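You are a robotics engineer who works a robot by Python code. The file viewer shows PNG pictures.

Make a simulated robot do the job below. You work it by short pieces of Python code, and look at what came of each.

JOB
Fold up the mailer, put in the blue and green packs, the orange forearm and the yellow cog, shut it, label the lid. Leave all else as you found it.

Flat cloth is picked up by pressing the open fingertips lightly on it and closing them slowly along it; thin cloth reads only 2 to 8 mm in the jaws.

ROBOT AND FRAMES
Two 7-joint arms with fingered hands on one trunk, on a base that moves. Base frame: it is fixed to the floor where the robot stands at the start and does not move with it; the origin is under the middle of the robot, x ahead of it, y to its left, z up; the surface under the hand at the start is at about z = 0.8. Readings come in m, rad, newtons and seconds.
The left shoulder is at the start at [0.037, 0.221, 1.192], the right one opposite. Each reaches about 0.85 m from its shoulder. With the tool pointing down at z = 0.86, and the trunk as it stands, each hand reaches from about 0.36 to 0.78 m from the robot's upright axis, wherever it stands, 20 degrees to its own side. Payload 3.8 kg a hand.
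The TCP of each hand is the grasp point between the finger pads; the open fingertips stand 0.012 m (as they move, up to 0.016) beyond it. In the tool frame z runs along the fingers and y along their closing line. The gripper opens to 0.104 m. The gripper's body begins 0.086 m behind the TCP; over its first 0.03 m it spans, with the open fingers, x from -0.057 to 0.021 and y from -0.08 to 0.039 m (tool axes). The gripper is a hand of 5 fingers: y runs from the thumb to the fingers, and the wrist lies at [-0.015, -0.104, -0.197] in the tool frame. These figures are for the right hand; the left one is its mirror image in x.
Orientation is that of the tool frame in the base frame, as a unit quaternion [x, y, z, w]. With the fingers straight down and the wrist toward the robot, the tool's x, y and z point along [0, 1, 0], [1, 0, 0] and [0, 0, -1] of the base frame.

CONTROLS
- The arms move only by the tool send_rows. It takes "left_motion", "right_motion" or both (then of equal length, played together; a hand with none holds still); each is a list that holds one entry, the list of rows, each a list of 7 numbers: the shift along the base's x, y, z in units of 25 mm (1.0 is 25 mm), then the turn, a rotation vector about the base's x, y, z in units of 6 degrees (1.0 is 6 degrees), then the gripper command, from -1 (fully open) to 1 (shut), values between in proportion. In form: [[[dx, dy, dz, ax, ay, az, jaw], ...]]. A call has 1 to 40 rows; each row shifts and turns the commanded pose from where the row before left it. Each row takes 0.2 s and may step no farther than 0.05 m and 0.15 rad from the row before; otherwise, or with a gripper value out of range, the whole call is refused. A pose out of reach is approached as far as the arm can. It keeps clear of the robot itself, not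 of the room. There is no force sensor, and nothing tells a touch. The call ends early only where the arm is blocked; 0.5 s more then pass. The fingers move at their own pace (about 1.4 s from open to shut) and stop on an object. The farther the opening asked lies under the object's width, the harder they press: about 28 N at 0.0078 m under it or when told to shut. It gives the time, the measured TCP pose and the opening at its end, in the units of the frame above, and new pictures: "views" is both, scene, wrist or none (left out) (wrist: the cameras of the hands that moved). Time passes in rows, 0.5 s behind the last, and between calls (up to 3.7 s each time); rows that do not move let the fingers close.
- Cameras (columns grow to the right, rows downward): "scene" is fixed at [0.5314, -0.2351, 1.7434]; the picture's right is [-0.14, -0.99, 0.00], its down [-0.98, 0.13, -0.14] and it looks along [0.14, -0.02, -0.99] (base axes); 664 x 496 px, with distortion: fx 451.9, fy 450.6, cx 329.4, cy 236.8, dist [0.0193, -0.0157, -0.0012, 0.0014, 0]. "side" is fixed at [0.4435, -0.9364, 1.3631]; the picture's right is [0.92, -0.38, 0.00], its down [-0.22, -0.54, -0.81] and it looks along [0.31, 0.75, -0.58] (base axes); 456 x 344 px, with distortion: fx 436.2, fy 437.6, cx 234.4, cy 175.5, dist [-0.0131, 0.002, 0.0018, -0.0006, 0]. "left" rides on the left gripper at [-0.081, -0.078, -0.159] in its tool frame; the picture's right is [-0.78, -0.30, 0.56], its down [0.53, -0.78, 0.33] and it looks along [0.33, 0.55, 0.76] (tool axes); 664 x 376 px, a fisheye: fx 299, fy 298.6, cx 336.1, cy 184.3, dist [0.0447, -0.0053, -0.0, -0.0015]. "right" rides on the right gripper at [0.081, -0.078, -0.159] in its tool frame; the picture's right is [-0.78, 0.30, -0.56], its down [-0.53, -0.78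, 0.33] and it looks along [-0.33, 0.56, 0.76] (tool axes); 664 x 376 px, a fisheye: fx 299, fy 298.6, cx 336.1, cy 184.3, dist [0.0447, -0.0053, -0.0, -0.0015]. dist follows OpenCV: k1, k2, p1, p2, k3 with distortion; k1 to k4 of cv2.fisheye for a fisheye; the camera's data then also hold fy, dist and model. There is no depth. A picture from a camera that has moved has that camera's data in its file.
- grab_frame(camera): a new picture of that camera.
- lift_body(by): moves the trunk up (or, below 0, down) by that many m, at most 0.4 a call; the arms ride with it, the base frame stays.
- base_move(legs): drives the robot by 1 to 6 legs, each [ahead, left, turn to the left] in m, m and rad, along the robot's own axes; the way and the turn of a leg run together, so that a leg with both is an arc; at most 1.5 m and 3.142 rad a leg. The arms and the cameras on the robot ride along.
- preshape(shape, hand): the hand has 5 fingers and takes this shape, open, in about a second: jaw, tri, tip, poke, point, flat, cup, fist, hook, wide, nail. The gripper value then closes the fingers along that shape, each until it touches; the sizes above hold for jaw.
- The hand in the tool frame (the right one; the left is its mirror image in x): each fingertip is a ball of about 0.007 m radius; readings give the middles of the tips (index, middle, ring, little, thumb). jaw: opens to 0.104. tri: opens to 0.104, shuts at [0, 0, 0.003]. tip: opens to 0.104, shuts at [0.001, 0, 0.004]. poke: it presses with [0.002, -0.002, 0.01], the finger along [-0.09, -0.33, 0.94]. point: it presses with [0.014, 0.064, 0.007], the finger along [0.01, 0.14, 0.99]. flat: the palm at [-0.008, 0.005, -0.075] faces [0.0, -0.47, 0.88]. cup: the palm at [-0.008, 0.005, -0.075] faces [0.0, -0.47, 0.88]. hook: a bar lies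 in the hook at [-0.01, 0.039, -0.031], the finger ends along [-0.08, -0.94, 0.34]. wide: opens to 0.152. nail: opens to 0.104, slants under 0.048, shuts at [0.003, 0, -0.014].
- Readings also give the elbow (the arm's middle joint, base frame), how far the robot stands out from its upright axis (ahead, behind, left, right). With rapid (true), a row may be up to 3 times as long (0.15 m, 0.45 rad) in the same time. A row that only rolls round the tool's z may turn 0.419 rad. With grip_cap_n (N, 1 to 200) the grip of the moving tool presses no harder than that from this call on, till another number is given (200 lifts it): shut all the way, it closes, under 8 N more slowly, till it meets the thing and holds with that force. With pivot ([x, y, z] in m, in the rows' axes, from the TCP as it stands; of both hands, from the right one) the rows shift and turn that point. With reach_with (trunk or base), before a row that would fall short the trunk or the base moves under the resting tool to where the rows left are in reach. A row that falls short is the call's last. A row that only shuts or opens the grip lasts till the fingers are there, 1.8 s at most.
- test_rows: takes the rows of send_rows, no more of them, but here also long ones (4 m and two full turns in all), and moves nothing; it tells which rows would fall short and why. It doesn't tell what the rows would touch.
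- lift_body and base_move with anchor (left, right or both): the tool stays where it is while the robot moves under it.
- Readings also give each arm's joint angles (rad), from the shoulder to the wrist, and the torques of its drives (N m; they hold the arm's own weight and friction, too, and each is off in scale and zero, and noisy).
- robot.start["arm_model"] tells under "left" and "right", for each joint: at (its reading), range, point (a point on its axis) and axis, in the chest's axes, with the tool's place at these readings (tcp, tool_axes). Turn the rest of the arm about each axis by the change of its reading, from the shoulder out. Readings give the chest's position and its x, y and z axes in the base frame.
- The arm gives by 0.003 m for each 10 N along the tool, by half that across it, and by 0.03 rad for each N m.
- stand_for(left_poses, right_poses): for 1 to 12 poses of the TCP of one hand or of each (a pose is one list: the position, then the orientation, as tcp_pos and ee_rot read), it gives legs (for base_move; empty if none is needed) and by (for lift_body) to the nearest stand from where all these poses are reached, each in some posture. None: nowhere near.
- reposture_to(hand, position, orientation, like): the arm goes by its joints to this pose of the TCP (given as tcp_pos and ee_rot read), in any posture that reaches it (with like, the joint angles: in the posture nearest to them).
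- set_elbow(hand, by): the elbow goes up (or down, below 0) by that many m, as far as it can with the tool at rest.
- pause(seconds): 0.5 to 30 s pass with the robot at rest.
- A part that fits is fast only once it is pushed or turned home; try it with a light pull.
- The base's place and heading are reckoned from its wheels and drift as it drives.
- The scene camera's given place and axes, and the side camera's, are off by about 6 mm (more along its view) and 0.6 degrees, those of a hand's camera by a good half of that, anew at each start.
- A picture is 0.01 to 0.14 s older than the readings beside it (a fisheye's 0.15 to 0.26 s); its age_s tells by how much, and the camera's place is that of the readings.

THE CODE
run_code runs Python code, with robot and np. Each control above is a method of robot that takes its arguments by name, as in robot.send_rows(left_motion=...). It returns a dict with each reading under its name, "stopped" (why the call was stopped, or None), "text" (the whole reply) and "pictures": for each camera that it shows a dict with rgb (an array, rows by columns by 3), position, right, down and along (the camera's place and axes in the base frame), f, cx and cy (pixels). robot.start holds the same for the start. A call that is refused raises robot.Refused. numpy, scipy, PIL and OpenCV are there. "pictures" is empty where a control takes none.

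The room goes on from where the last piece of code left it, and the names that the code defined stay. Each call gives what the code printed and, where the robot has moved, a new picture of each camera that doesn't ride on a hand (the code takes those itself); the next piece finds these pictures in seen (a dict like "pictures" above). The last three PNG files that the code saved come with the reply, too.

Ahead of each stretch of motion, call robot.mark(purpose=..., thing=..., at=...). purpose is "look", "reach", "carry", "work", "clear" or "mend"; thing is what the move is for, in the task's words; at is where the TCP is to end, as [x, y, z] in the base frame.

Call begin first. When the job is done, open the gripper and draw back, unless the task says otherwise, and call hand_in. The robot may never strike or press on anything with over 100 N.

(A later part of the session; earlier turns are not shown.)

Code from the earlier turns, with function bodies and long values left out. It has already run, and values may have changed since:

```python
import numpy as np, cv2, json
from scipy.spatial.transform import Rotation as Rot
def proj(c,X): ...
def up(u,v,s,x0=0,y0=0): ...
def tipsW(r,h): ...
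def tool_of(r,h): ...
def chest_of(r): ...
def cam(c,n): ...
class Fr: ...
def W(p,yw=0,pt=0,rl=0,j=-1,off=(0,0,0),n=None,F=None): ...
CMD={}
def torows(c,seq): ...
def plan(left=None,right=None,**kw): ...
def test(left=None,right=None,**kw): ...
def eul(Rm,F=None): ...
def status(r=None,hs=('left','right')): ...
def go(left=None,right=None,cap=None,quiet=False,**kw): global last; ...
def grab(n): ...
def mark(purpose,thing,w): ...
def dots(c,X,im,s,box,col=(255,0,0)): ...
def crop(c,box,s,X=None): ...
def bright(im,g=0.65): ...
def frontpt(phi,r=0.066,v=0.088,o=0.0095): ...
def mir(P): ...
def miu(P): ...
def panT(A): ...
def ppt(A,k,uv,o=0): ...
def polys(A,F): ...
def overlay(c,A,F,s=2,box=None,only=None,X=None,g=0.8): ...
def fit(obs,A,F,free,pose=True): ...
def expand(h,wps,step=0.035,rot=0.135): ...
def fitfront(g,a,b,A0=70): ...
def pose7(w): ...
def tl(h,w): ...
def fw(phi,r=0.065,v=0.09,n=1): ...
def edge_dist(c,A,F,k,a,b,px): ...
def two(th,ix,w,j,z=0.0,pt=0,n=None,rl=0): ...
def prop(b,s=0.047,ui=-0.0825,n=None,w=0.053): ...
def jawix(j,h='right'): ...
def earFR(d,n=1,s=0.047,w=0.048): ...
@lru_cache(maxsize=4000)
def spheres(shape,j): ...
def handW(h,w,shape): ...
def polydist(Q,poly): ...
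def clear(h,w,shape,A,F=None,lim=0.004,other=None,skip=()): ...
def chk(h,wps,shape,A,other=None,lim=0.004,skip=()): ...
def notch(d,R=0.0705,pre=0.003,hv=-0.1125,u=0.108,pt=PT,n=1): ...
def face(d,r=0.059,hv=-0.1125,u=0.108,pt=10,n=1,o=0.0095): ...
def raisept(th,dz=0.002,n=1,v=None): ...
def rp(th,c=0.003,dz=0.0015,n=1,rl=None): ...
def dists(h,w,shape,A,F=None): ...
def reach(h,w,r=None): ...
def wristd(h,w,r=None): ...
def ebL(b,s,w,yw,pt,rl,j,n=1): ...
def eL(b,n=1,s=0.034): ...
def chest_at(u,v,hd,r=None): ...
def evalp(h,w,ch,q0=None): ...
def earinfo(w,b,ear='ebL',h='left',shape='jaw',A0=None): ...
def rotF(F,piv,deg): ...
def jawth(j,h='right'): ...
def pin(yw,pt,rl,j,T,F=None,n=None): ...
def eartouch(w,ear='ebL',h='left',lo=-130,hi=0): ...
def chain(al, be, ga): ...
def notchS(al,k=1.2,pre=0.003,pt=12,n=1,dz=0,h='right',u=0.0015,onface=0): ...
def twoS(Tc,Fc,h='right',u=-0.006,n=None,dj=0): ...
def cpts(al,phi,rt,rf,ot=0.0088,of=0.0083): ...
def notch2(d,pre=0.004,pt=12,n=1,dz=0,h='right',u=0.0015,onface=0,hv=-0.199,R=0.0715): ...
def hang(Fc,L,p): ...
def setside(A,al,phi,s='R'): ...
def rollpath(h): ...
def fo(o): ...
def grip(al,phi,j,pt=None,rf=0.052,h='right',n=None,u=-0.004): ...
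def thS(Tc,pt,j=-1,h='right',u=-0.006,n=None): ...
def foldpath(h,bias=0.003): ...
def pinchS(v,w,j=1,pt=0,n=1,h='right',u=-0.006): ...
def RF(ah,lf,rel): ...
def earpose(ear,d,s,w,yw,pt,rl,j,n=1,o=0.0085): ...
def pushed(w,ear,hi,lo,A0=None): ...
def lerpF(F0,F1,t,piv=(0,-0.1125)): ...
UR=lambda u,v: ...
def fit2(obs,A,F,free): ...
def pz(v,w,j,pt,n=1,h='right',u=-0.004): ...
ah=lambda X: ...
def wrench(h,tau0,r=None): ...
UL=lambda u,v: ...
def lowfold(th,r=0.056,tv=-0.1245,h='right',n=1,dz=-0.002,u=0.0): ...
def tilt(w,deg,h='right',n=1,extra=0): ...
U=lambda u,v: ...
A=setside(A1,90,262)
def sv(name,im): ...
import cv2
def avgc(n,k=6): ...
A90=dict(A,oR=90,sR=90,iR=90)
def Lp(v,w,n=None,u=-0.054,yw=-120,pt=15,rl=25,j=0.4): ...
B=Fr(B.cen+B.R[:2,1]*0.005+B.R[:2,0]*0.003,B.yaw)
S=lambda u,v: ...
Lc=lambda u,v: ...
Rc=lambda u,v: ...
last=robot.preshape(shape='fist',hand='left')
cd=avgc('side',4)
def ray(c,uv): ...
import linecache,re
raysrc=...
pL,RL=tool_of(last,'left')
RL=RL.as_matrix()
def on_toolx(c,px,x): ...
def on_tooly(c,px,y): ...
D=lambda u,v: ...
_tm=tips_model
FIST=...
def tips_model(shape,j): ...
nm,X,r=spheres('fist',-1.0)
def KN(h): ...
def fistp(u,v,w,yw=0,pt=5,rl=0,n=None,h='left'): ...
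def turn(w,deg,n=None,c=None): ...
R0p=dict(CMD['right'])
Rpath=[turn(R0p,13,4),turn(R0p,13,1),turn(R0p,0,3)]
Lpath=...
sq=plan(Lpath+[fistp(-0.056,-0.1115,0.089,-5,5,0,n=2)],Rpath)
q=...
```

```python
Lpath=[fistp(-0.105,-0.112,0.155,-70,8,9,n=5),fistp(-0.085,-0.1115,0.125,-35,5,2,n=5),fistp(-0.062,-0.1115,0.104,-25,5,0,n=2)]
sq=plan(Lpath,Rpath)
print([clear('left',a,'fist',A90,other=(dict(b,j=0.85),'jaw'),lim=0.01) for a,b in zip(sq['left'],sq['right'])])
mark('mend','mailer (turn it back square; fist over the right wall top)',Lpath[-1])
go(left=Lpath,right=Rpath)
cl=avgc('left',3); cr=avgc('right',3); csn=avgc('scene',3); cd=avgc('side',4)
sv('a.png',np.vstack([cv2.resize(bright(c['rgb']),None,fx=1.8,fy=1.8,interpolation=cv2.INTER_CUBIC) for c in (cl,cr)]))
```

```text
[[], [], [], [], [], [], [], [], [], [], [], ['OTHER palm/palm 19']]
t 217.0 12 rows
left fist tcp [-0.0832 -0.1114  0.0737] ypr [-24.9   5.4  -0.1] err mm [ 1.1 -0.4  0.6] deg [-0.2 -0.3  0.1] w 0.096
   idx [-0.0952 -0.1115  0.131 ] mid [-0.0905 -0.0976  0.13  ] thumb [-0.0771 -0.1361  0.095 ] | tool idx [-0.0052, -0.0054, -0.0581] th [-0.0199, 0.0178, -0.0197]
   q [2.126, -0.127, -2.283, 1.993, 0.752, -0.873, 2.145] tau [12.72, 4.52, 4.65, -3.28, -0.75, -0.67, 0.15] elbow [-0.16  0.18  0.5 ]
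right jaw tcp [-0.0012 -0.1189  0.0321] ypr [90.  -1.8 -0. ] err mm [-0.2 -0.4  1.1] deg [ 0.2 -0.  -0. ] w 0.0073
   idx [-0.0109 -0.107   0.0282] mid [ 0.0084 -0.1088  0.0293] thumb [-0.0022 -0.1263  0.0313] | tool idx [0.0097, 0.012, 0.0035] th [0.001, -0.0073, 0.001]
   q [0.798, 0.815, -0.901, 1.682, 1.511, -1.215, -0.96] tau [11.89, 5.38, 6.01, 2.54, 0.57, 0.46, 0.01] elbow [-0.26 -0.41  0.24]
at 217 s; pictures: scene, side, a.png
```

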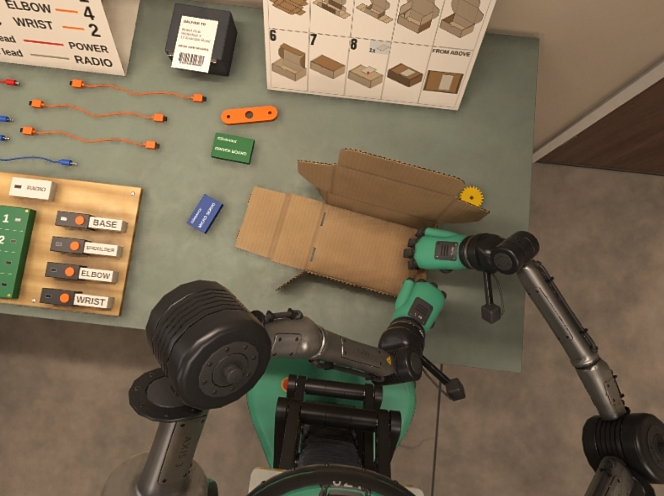

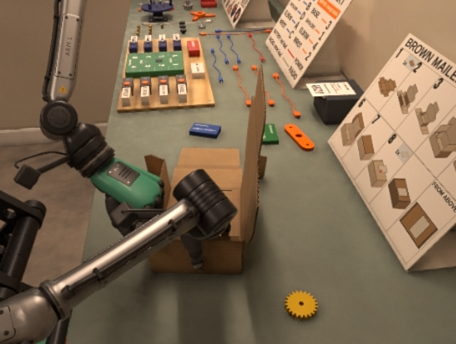

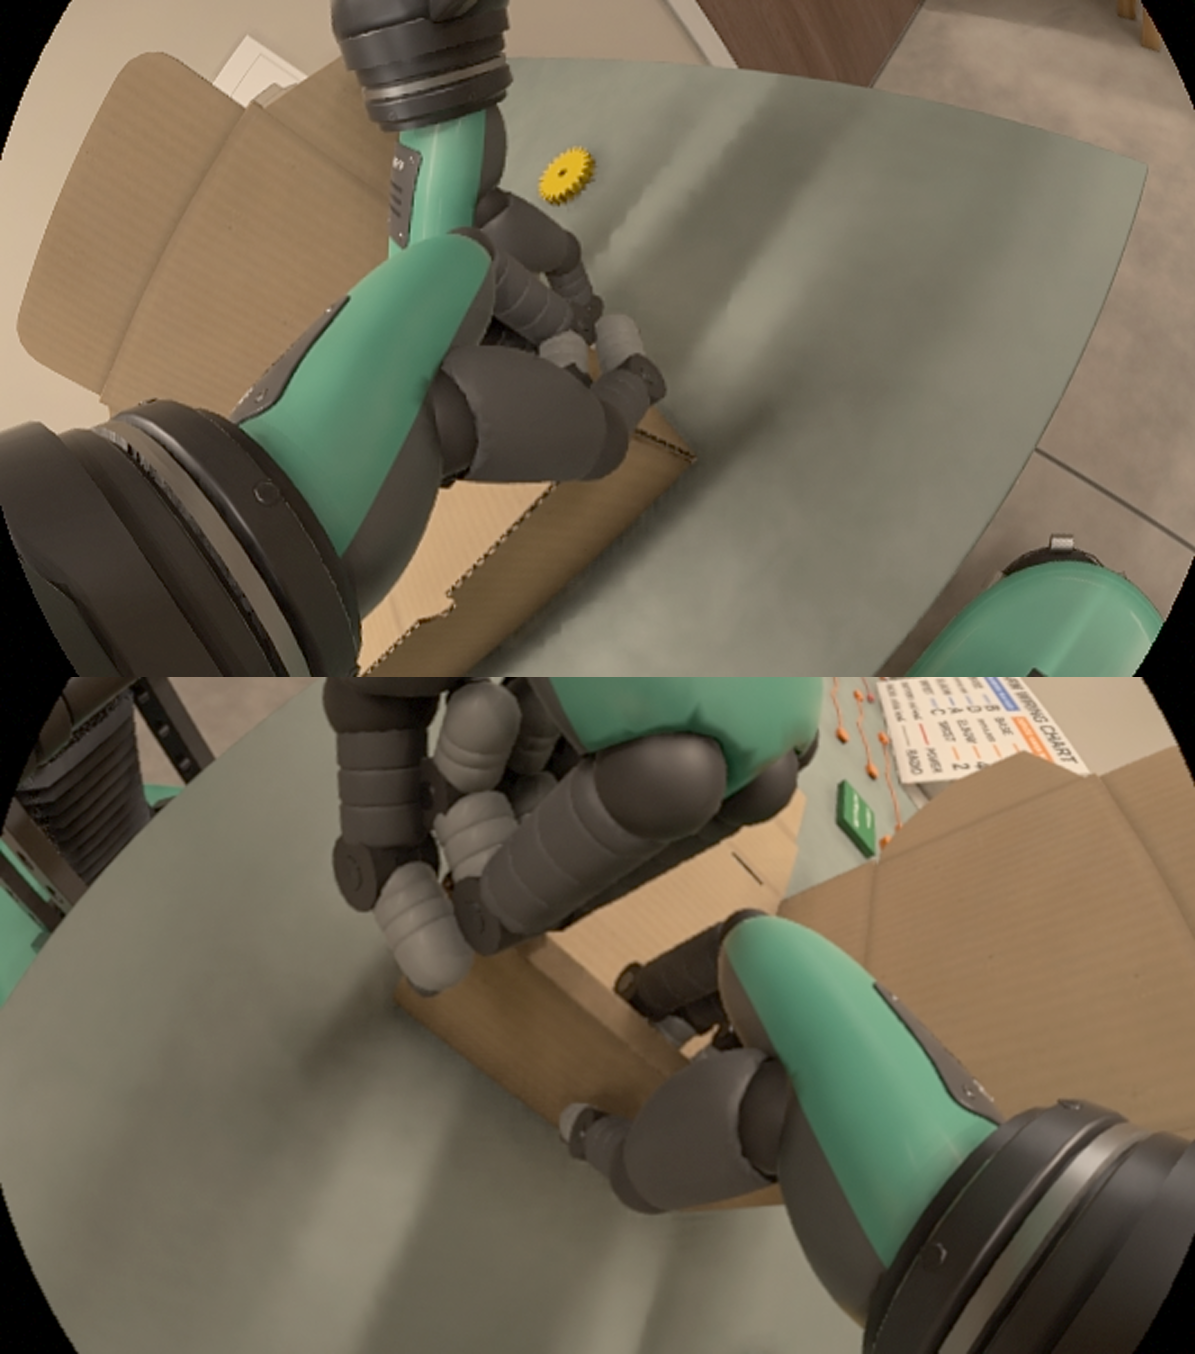

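```python
sv('b.png',bright(crop(csn,(230,110,530,330),4)))
sv('c.png',bright(crop(cd,(110,60,320,300),4.5)))
sv('a.png',np.hstack([bright(crop(cr,(200,80,400,280),4)),bright(crop(cl,(280,150,400,350),4))]))
```

```text
at 217 s; pictures: b.png, c.png, a.png
```

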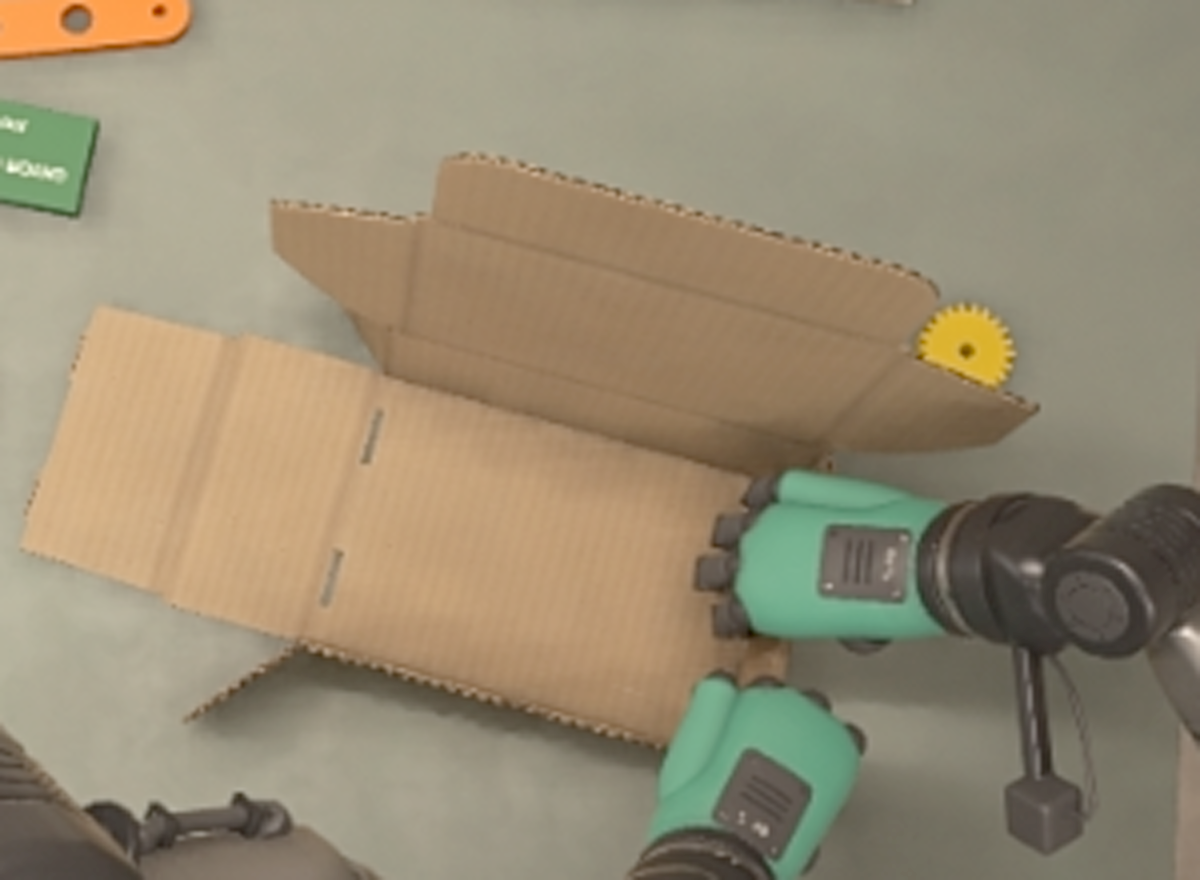

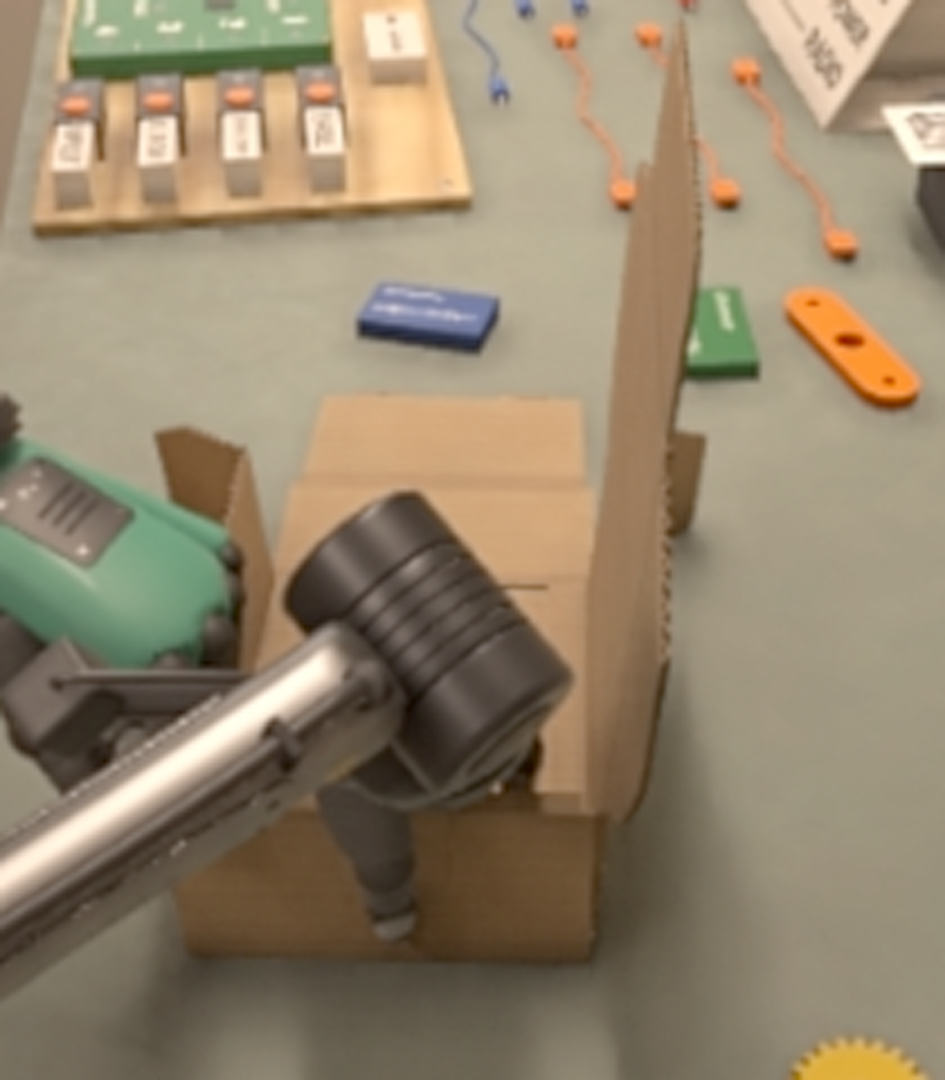

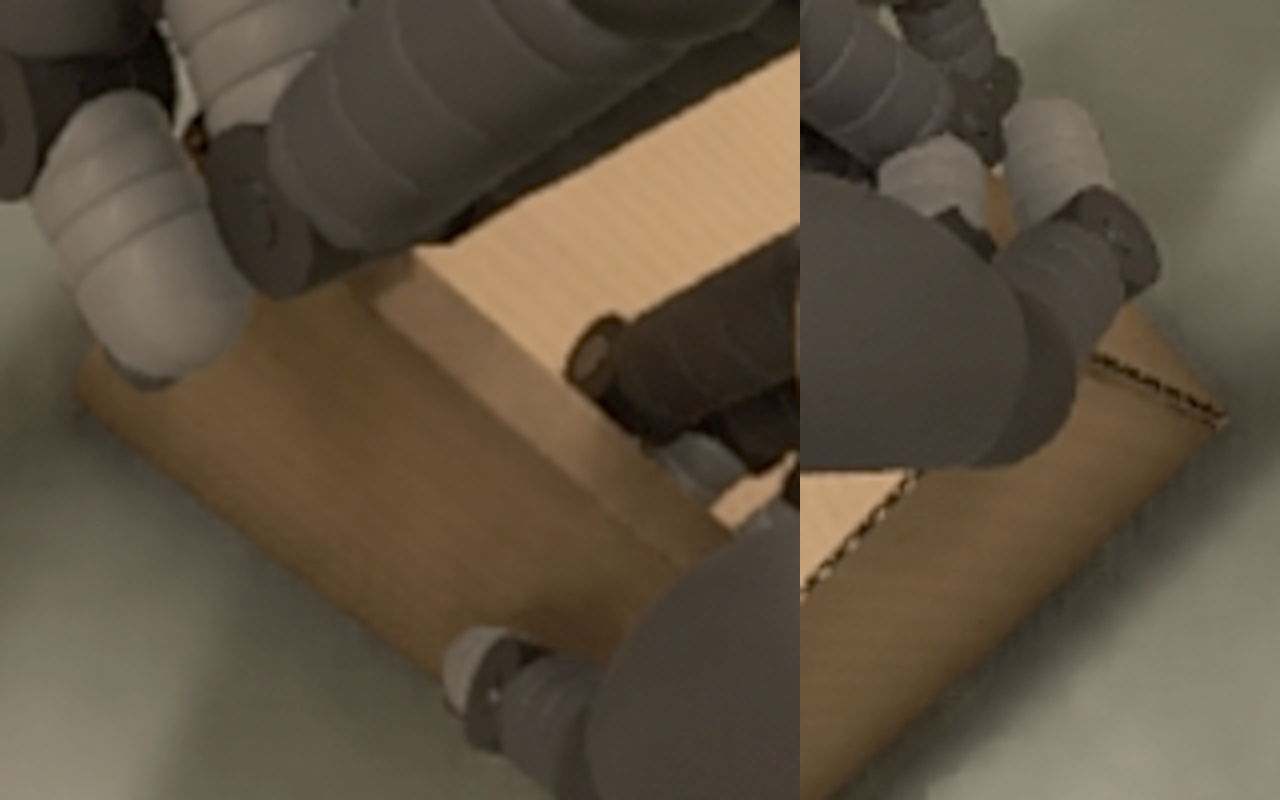

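```python
S=lambda u,v:up(u,v,4,230,110); D=lambda u,v:up(u,v,4.5,110,60)
obs=[(csn,'base',(0.0395,0.109),S(372,436)),(csn,'base',(-0.0395,0.109),S(332,578)),
(csn,'dL',(0.286,0.1045),S(417,218)),(csn,'dR',(0.286,-0.1045),S(905,352)),(csn,'dL',(0.2645,0.17),S(272,203)),(csn,'dR',(0.2645,-0.17),S(1038,406)),
(csn,'front',(-0.149,0.1125),S(304,644)),
(cd,'oR',(-0.0755,-0.1165),D(190,951)),(cd,'oR',(0.0755,-0.1165),D(592,960)),(cd,'front',(-0.149,0.1125),D(244,450)),
(cr,'oR',(-0.0755,-0.1165),up(78,393,4,200,80)),(cr,'base',(0.0395,0.109),Rc(746,867)),(cl,'oR',(-0.0755,-0.1165),up(1226-800,420,4,280,150))]
A2,B2=fit2(obs,dict(A,oR=90),Fr(B.cen,B.yaw-0.1),['front','back'])
pL,RL=tool_of(last,'left'); RL=RL.as_matrix()
print('knuckle',B2.b(pL+RL@KN('left')),'R tips',B2.b(tipsW(last,'right')))
pL_=tipsW(last,'left')
sv('a.png',overlay(cr,dict(A2,oR=91,sR=70,iR=109),B2,5,(180,40,400,260),only=['sR','oR'],X=np.array([pL+RL@KN('left'),pL_[4],pL+RL@np.array([-0.009,0.024,-0.033])])))
```

```text
cen [ 0.6242 -0.3299] yaw -22.82 {'front': 84.4, 'back': 84.2, 'roll': 0.3} res [ 0.2 -0.2  0.3 -0.  -0.1  0.8 -0.4 -0.7 -1.2 -0.3  0.  -0.3 -1.2 -0.3  0.6  1.3  1.2 -0.2 -0.  -1.  -1.6 -0.   1.6  0.5  0.3  0.4]
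knuckle [-0.0577 -0.1155  0.1047] R tips [[-0.0084 -0.105   0.0282]
 [ 0.011  -0.1046  0.0293]
 [ 0.0294 -0.1028  0.0322]
 [ 0.0436 -0.101   0.0451]
 [ 0.0025 -0.1231  0.0313]]
at 217 s; pictures: a.png
```

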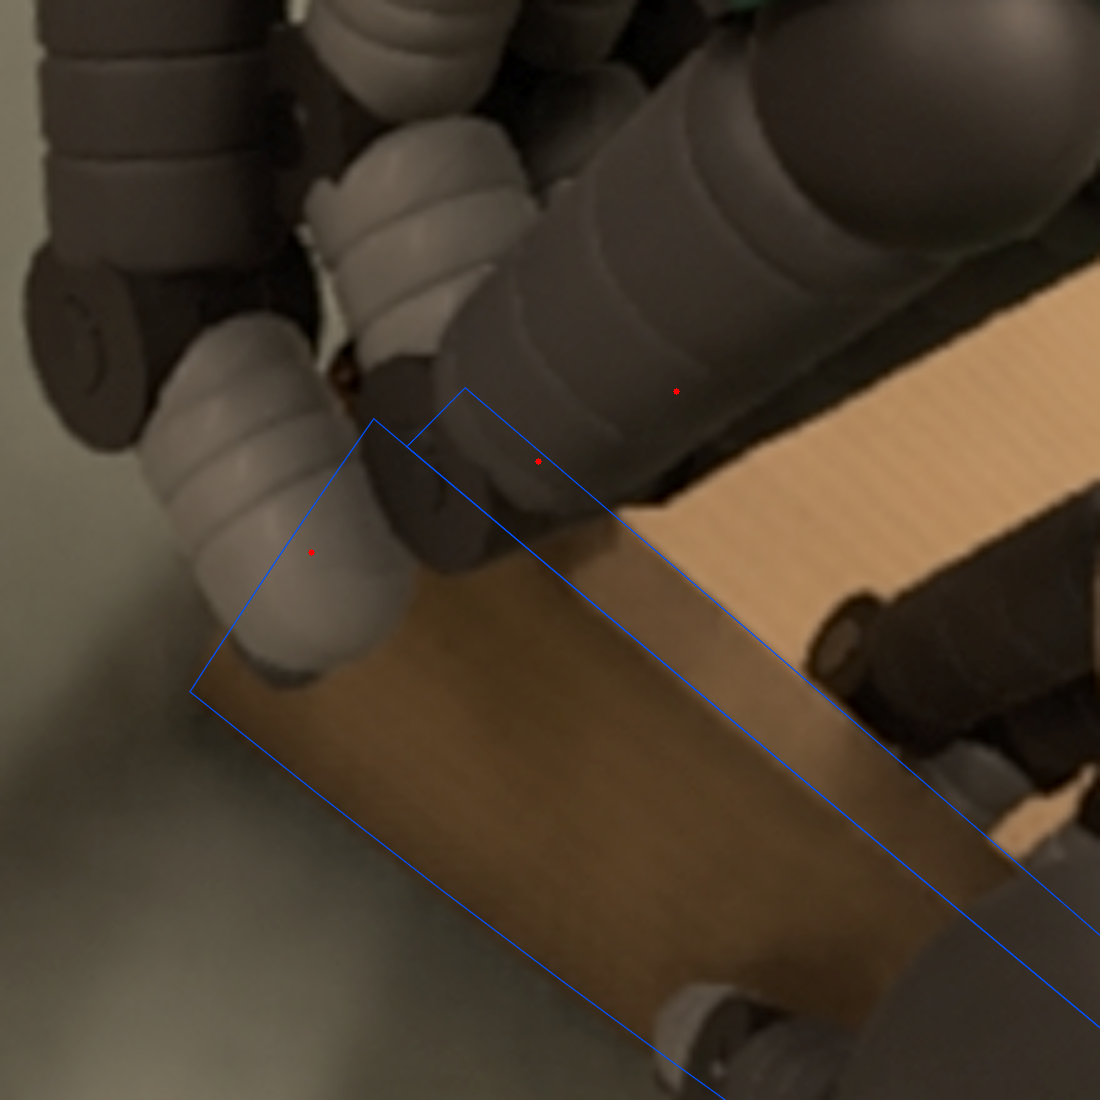

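```python
B=B2; A.update(front=84.4,back=84.2,oR=90,sR=70,iR=110)
yw=eul(RL)[0]; print(yw)
p1=fistp(-0.058,-0.110,0.094,yw,5,0,n=2); p2=fistp(-0.058,-0.110,0.079,yw,5,0,n=3)
mark('work','mailer right side wall (press its top down)',p2)
go(right=[dict(CMD['right'],n=1)],cap=8,quiet=True)
go(left=[p1,p2]); status(hs=['right'])
pL,RL=tool_of(last,'left'); RL=RL.as_matrix(); print('knuckle',B.b(pL+RL@KN('left')))
cl=avgc('left',3); cr2=avgc('right',3)
sv('a.png',np.hstack([bright(crop(c,(200,80,400,280),3.5)) for c in (cr,cr2)]))
```

```text
-18.3
t 219.0 5 rows
left fist tcp [-0.0782 -0.112   0.0556] ypr [-18.4   6.2   0.1] err mm [1.9 0.1 7.5] deg [-0.3 -1.2 -0.1] w 0.096
   idx [-0.091  -0.1133  0.1128] mid [-0.0888 -0.0993  0.1121] thumb [-0.0698 -0.1358  0.0771] | tool idx [-0.0052, -0.0054, -0.0581] th [-0.0199, 0.0178, -0.0197]
   q [1.953, -0.037, -2.25, 1.974, 0.641, -0.976, 2.054] tau [6.84, 1.27, 0.56, -0.36, 0.87, 0.45, 0.05] elbow [-0.18  0.18  0.46]
right jaw tcp [ 0.0025 -0.117   0.0319] ypr [96.6 -2.   0.1] err mm [-0.3 -1.7  0.9] deg [ 0.   0.1 -0. ] w 0.0084
   idx [-0.0065 -0.1044  0.0278] mid [ 0.0122 -0.1044  0.0282] thumb [ 0.0038 -0.1246  0.0295] | tool idx [0.0075, 0.0137, 0.0036] th [-0.0004, -0.0076, 0.0027]
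   q [0.81, 0.819, -0.922, 1.672, 1.52, -1.203, -0.965] tau [11.13, 4.0, 5.39, 3.2, 1.06, -0.1, 0.09] elbow [-0.21 -0.43  0.24]
knuckle [-0.0567 -0.1097  0.0869]
at 219 s; pictures: scene, side, a.png
```

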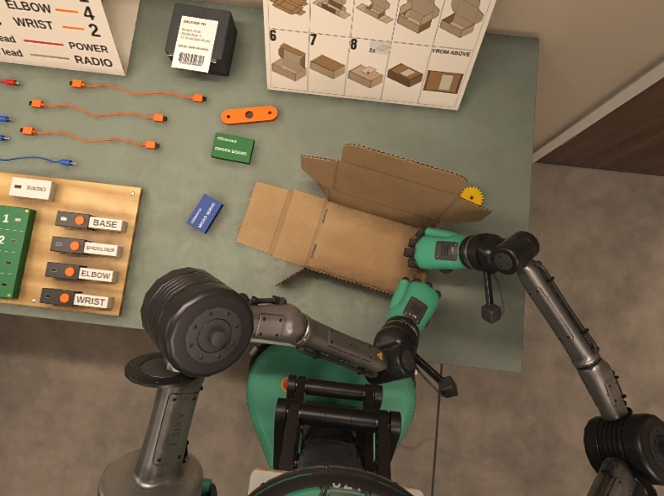

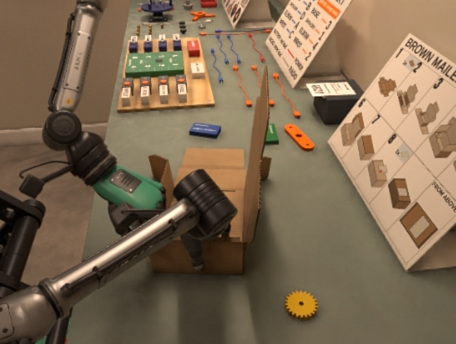

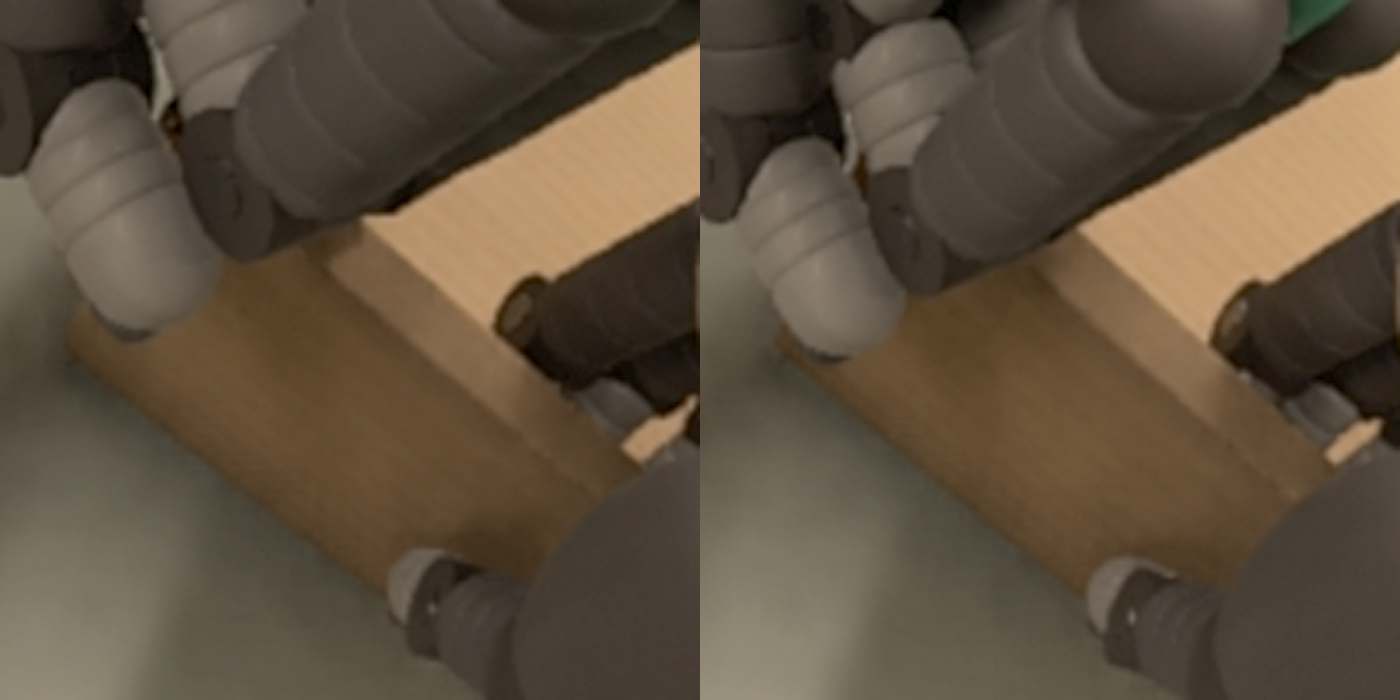

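```python
def prof(c,p0,p1,half=22):
    p0=np.array(p0,float);p1=np.array(p1,float); d=(p1-p0)/np.linalg.norm(p1-p0); n=np.array([d[1],-d[0]])
    T,Sg=np.meshgrid(np.linspace(0,np.linalg.norm(p1-p0),200),np.arange(half,-half,-0.125))
    P=p0+T[...,None]*d+Sg[...,None]*n
    return cv2.remap(c['rgb'],P[...,0].astype(np.float32),P[...,1].astype(np.float32),cv2.INTER_CUBIC)
cr2=avgc('right',8)
a=prof(cr,(297,151),(360,201)); b=prof(cr2,(297,151),(360,201))
sv('a.png',bright(np.hstack([cv2.resize(x,(600,704)) for x in (a,b)])))
cd2=avgc('side',8)
sv('b.png',np.hstack([bright(crop(c,(215,220,265,260),12)) for c in (cd,cd2)]))
cl2=avgc('left',6); sv('c.png',bright(crop(cl2,(240,130,420,330),5)))
```

```text
at 219 s; pictures: a.png, b.png, c.png
```

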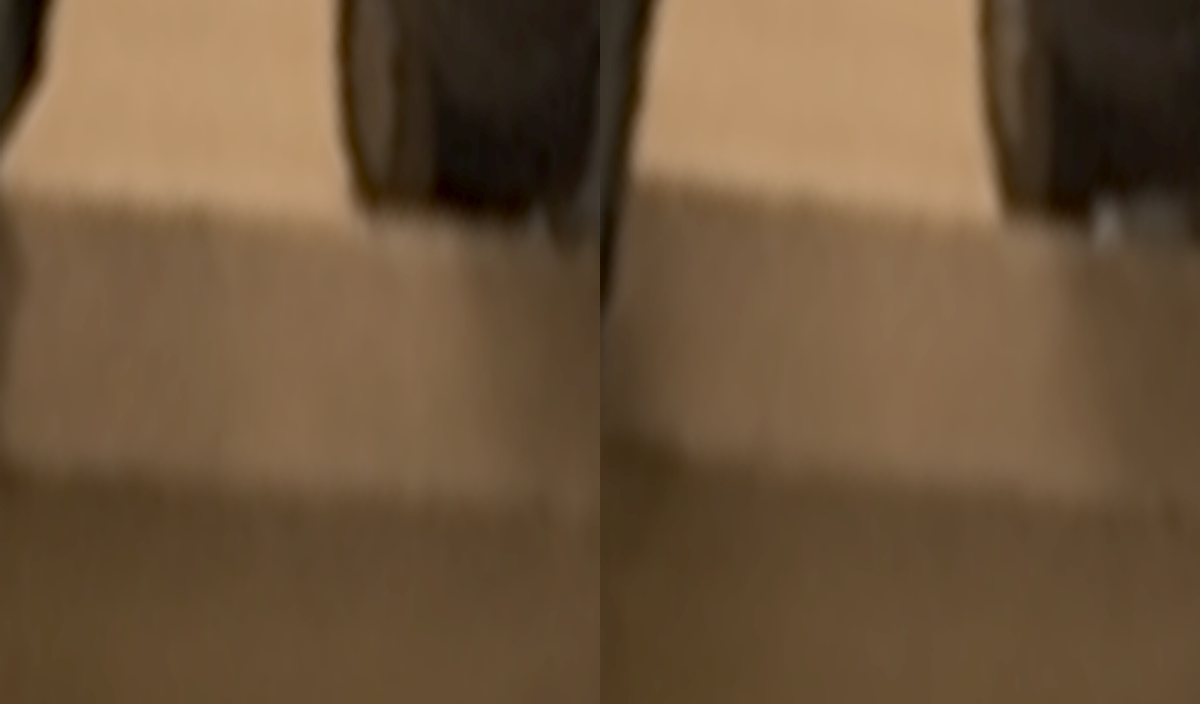

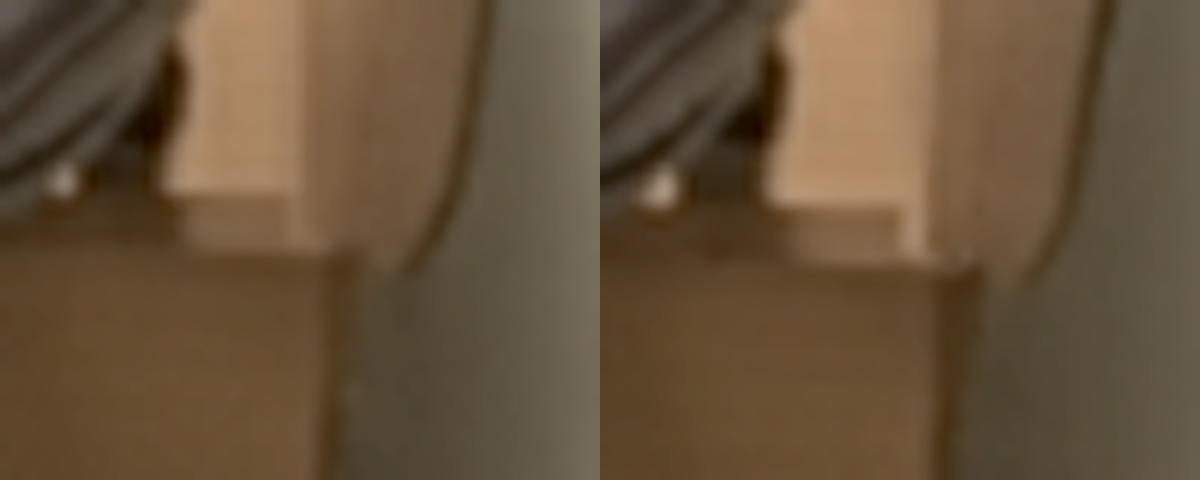

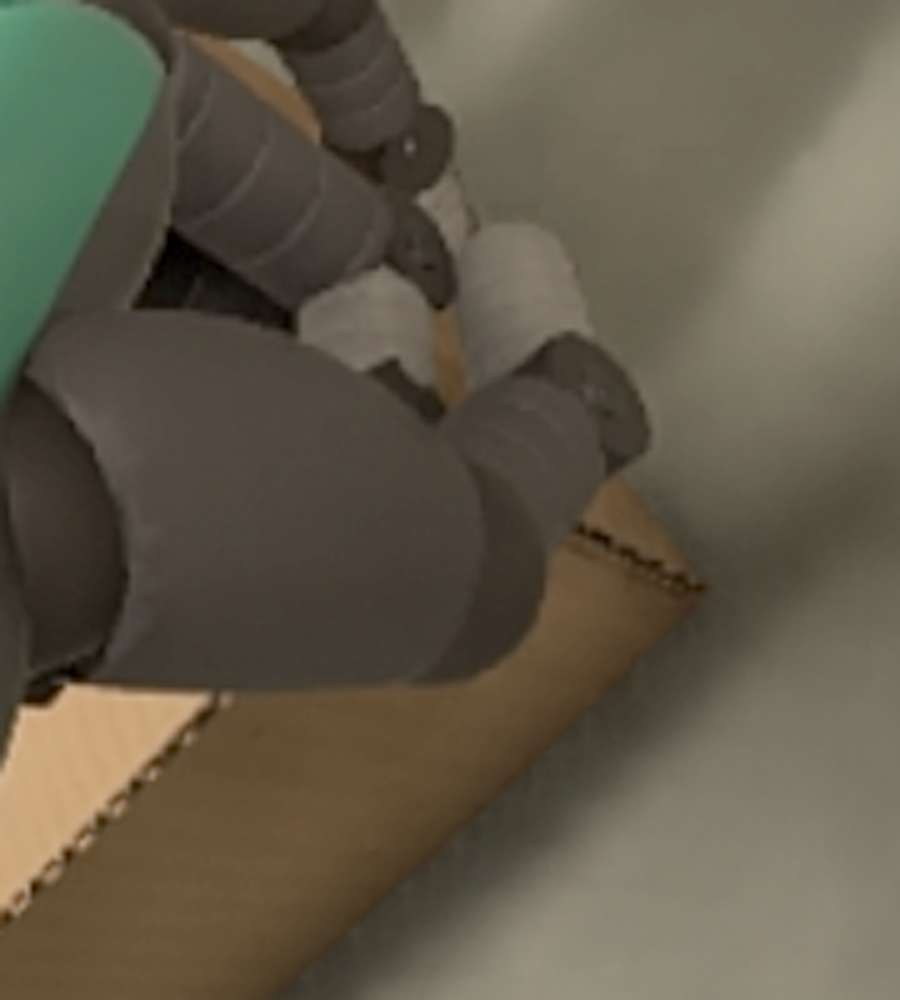

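```python
p3=fistp(-0.058,-0.1095,0.072,yw,5,0,n=3)
mark('work','mailer right side wall (press its top down)',p3)
go(left=[p3,dict(p3,n=2)]); status(hs=['right'])
pL,RL=tool_of(last,'left'); RL=RL.as_matrix(); print('knuckle',B.b(pL+RL@KN('left')))
cr3=avgc('right',8); cd3=avgc('side',8)
sv('a.png',bright(np.hstack([cv2.resize(prof(x,(297,151),(360,201)),(400,704)) for x in (cr,cr2,cr3)])))
sv('b.png',np.hstack([bright(crop(c,(215,220,255,260),11)) for c in (cd,cd2,cd3)]))
```

```text
t 220.6 5 rows
left fist tcp [-0.0785 -0.1126  0.054 ] ypr [-18.2   7.2   0. ] err mm [ 1.6 -0.9 12.9] deg [-0.7 -2.1  0.1] w 0.096
   idx [-0.0922 -0.1136  0.111 ] mid [-0.0884 -0.099   0.1103] thumb [-0.0703 -0.1362  0.0758] | tool idx [-0.0052, -0.0054, -0.0581] th [-0.0199, 0.0178, -0.0197]
   q [1.869, 0.019, -2.199, 1.976, 0.595, -1.038, 1.983] tau [3.69, 0.94, -2.15, -0.42, 1.57, 0.96, 0.02] elbow [-0.17  0.2   0.44]
right jaw tcp [ 0.0014 -0.1167  0.0315] ypr [96.5 -2.  -0. ] err mm [-1.4 -1.4  0.5] deg [ 0.  -0.  -0.1] w 0.0084
   idx [-0.0076 -0.104   0.0274] mid [ 0.0112 -0.1041  0.0278] thumb [ 0.0039 -0.1243  0.0302] | tool idx [0.0075, 0.0137, 0.0036] th [-0.0016, -0.0078, 0.0016]
   q [0.81, 0.82, -0.922, 1.674, 1.52, -1.204, -0.963] tau [11.09, 3.39, 5.61, 3.43, 1.43, 0.17, 0.09] elbow [-0.21 -0.43  0.25]
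knuckle [-0.0575 -0.11    0.0856]
at 221 s; pictures: scene, side, a.png, b.png
```

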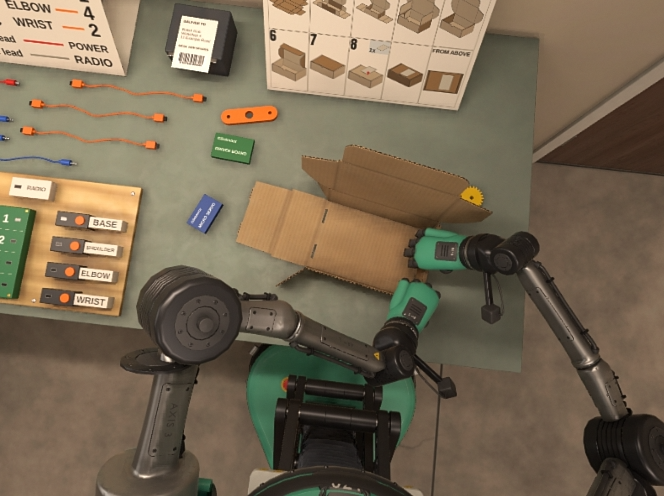

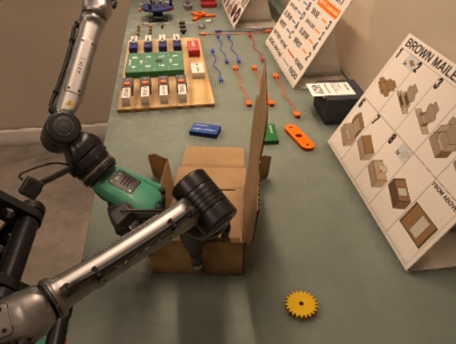

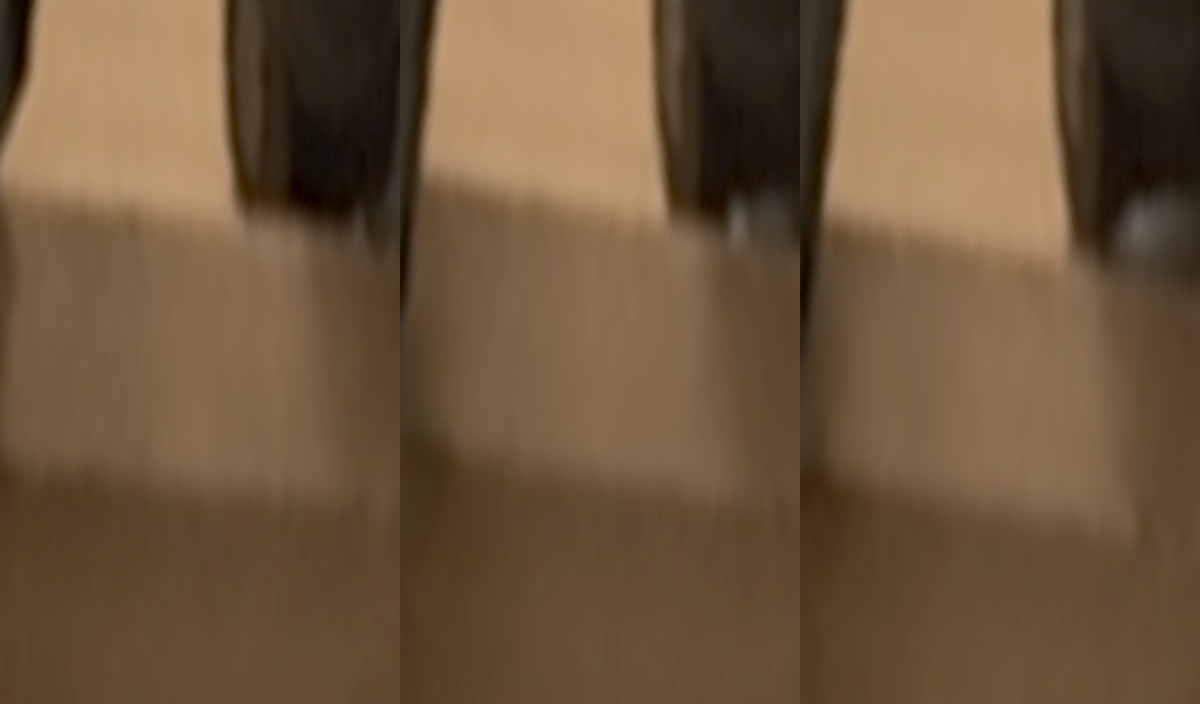

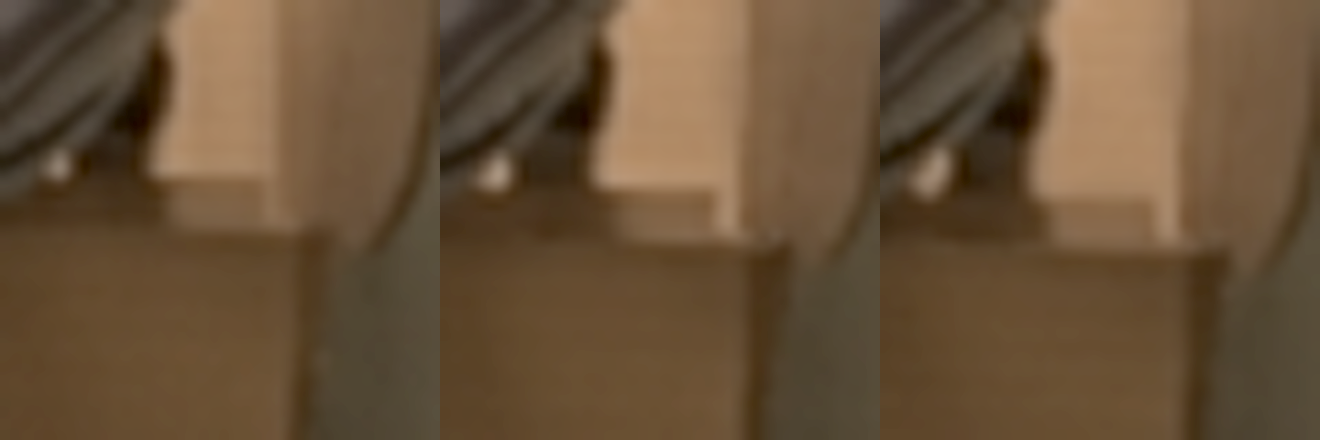

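```python
ro=dict(CMD['right'],j=0.5,n=2)
p4=fistp(-0.060,-0.1095,0.10,yw,5,0,n=3)
mark('work','mailer right side wall (ease off to check that the tabs hold)',p4)
go(left=[dict(CMD['left'],n=3),p4],right=[ro])
cr4=avgc('right',8); cd4=avgc('side',8); cs4=avgc('scene',8)
sv('a.png',bright(np.hstack([cv2.resize(prof(x,(297,151),(360,201)),(300,704)) for x in (cr,cr2,cr3,cr4)])))
sv('b.png',bright(crop(cr4,(180,60,420,300),4)))
sv('c.png',np.hstack([bright(crop(c,(390,255,450,305),10)) for c in (csn,cs4)]))
```

```text
t 223.1 6 rows
left fist tcp [-0.0805 -0.1102  0.0692] ypr [-18.4   5.4  -0.1] err mm [1.7 1.4 0.1] deg [-0.2 -0.3 -0.1] w 0.096
   idx [-0.0924 -0.1117  0.1265] mid [-0.0903 -0.0978  0.1244] thumb [-0.0717 -0.1341  0.0905] | tool idx [-0.0052, -0.0054, -0.0581] th [-0.0199, 0.0178, -0.0197]
   q [1.848, 0.093, -2.112, 2.012, 0.654, -1.077, 1.868] tau [12.51, 1.71, 6.28, -2.03, -0.74, -0.35, 0.08] elbow [-0.18  0.22  0.43]
right jaw tcp [ 0.0035 -0.1161  0.0325] ypr [96.5 -1.7 -0. ] err mm [ 0.7 -0.9  1.5] deg [ 0.3  0.  -0.1] w 0.0266
   idx [-0.0054 -0.0959  0.0286] mid [ 0.0121 -0.0953  0.0282] thumb [ 0.0061 -0.1381  0.0306] | tool idx [0.0065, 0.0212, 0.0033] th [-0.0001, -0.0221, 0.0026]
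   q [0.817, 0.826, -0.916, 1.689, 1.524, -1.21, -0.953] tau [11.02, 4.38, 6.09, 2.29, 0.45, 0.46, -0.09] elbow [-0.21 -0.43  0.24]
at 223 s; pictures: scene, side, a.png, b.png, c.png
```

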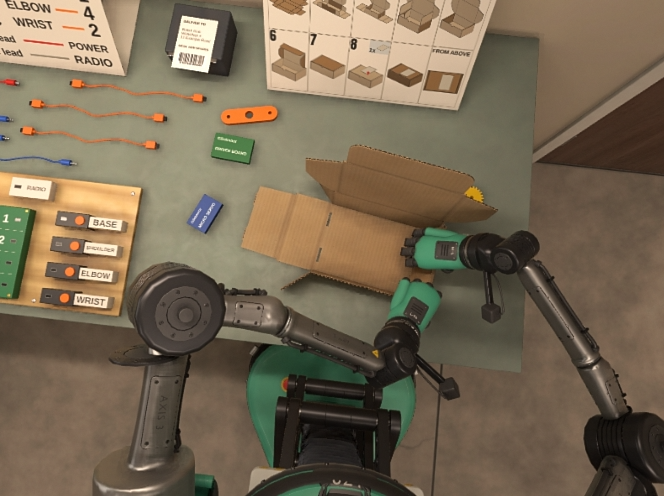

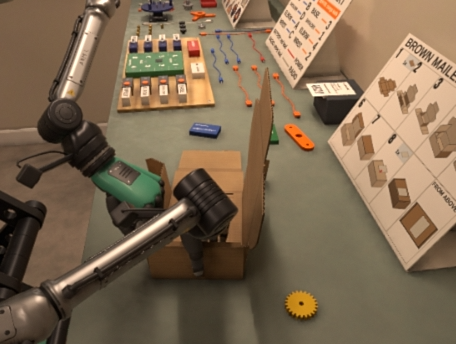

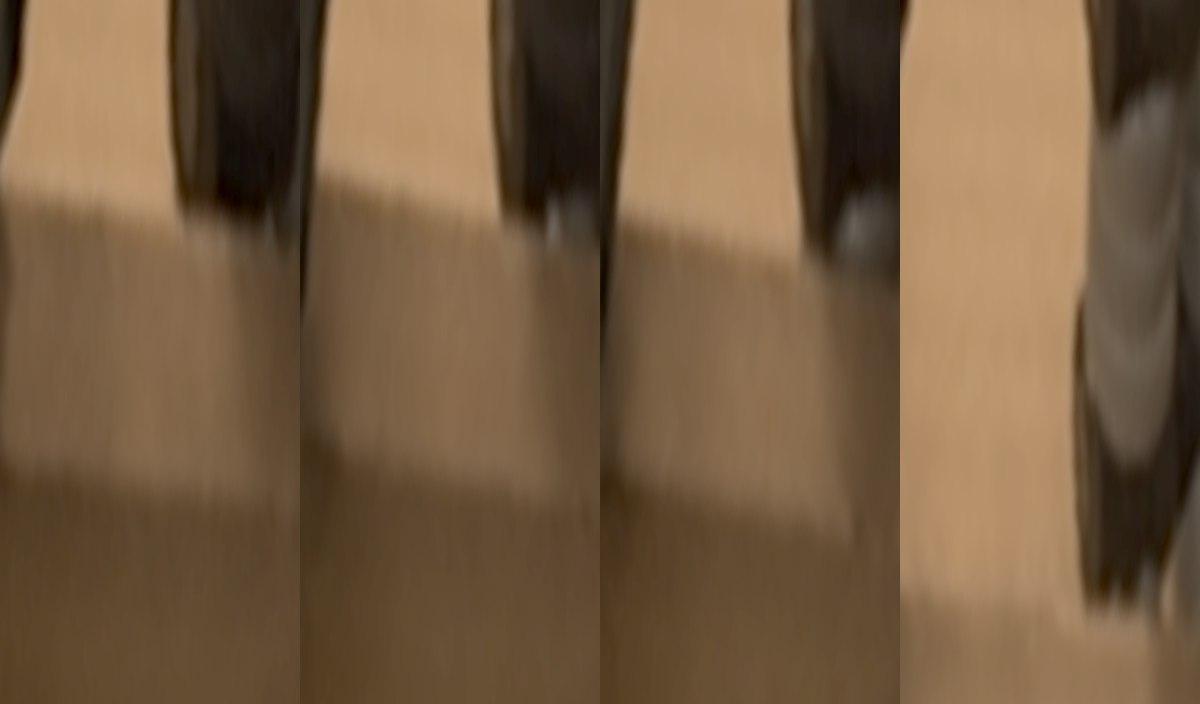

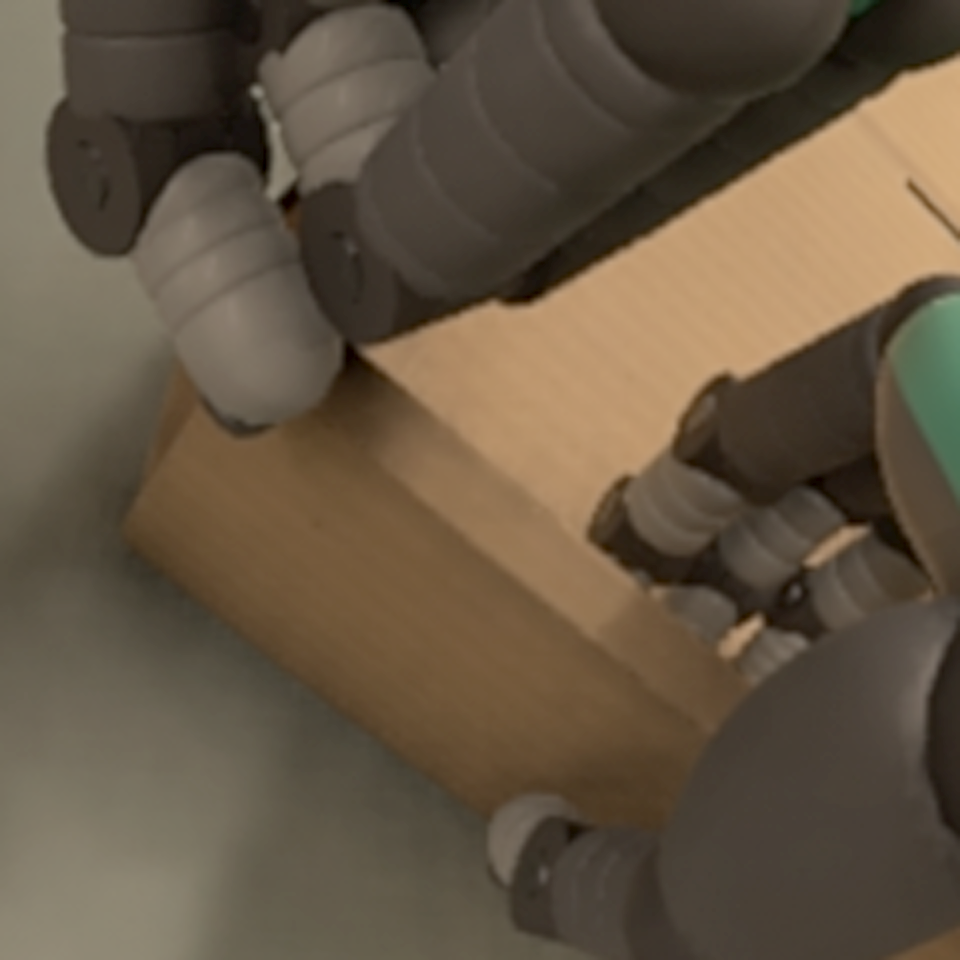

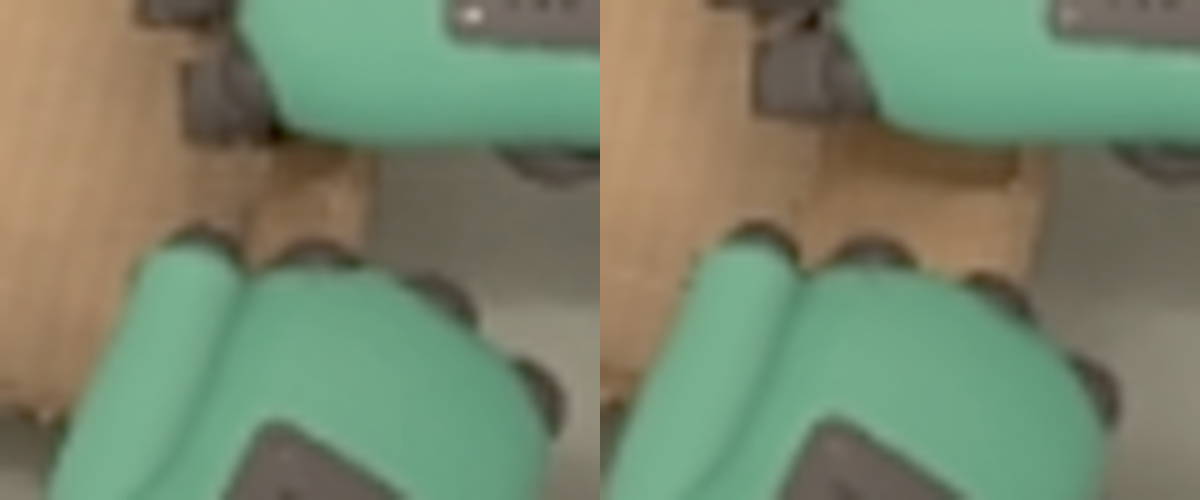

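```python
cl4=avgc('left',4)
sv('b.png',bright(crop(cs4,(230,110,530,330),4)))
sv('c.png',bright(crop(cd4,(110,60,320,300),4.5)))
sv('a.png',np.hstack([bright(crop(cr4,(200,80,400,280),4)),bright(crop(cl4,(280,150,400,350),4))]))
```

```text
at 223 s; pictures: b.png, c.png, a.png
```

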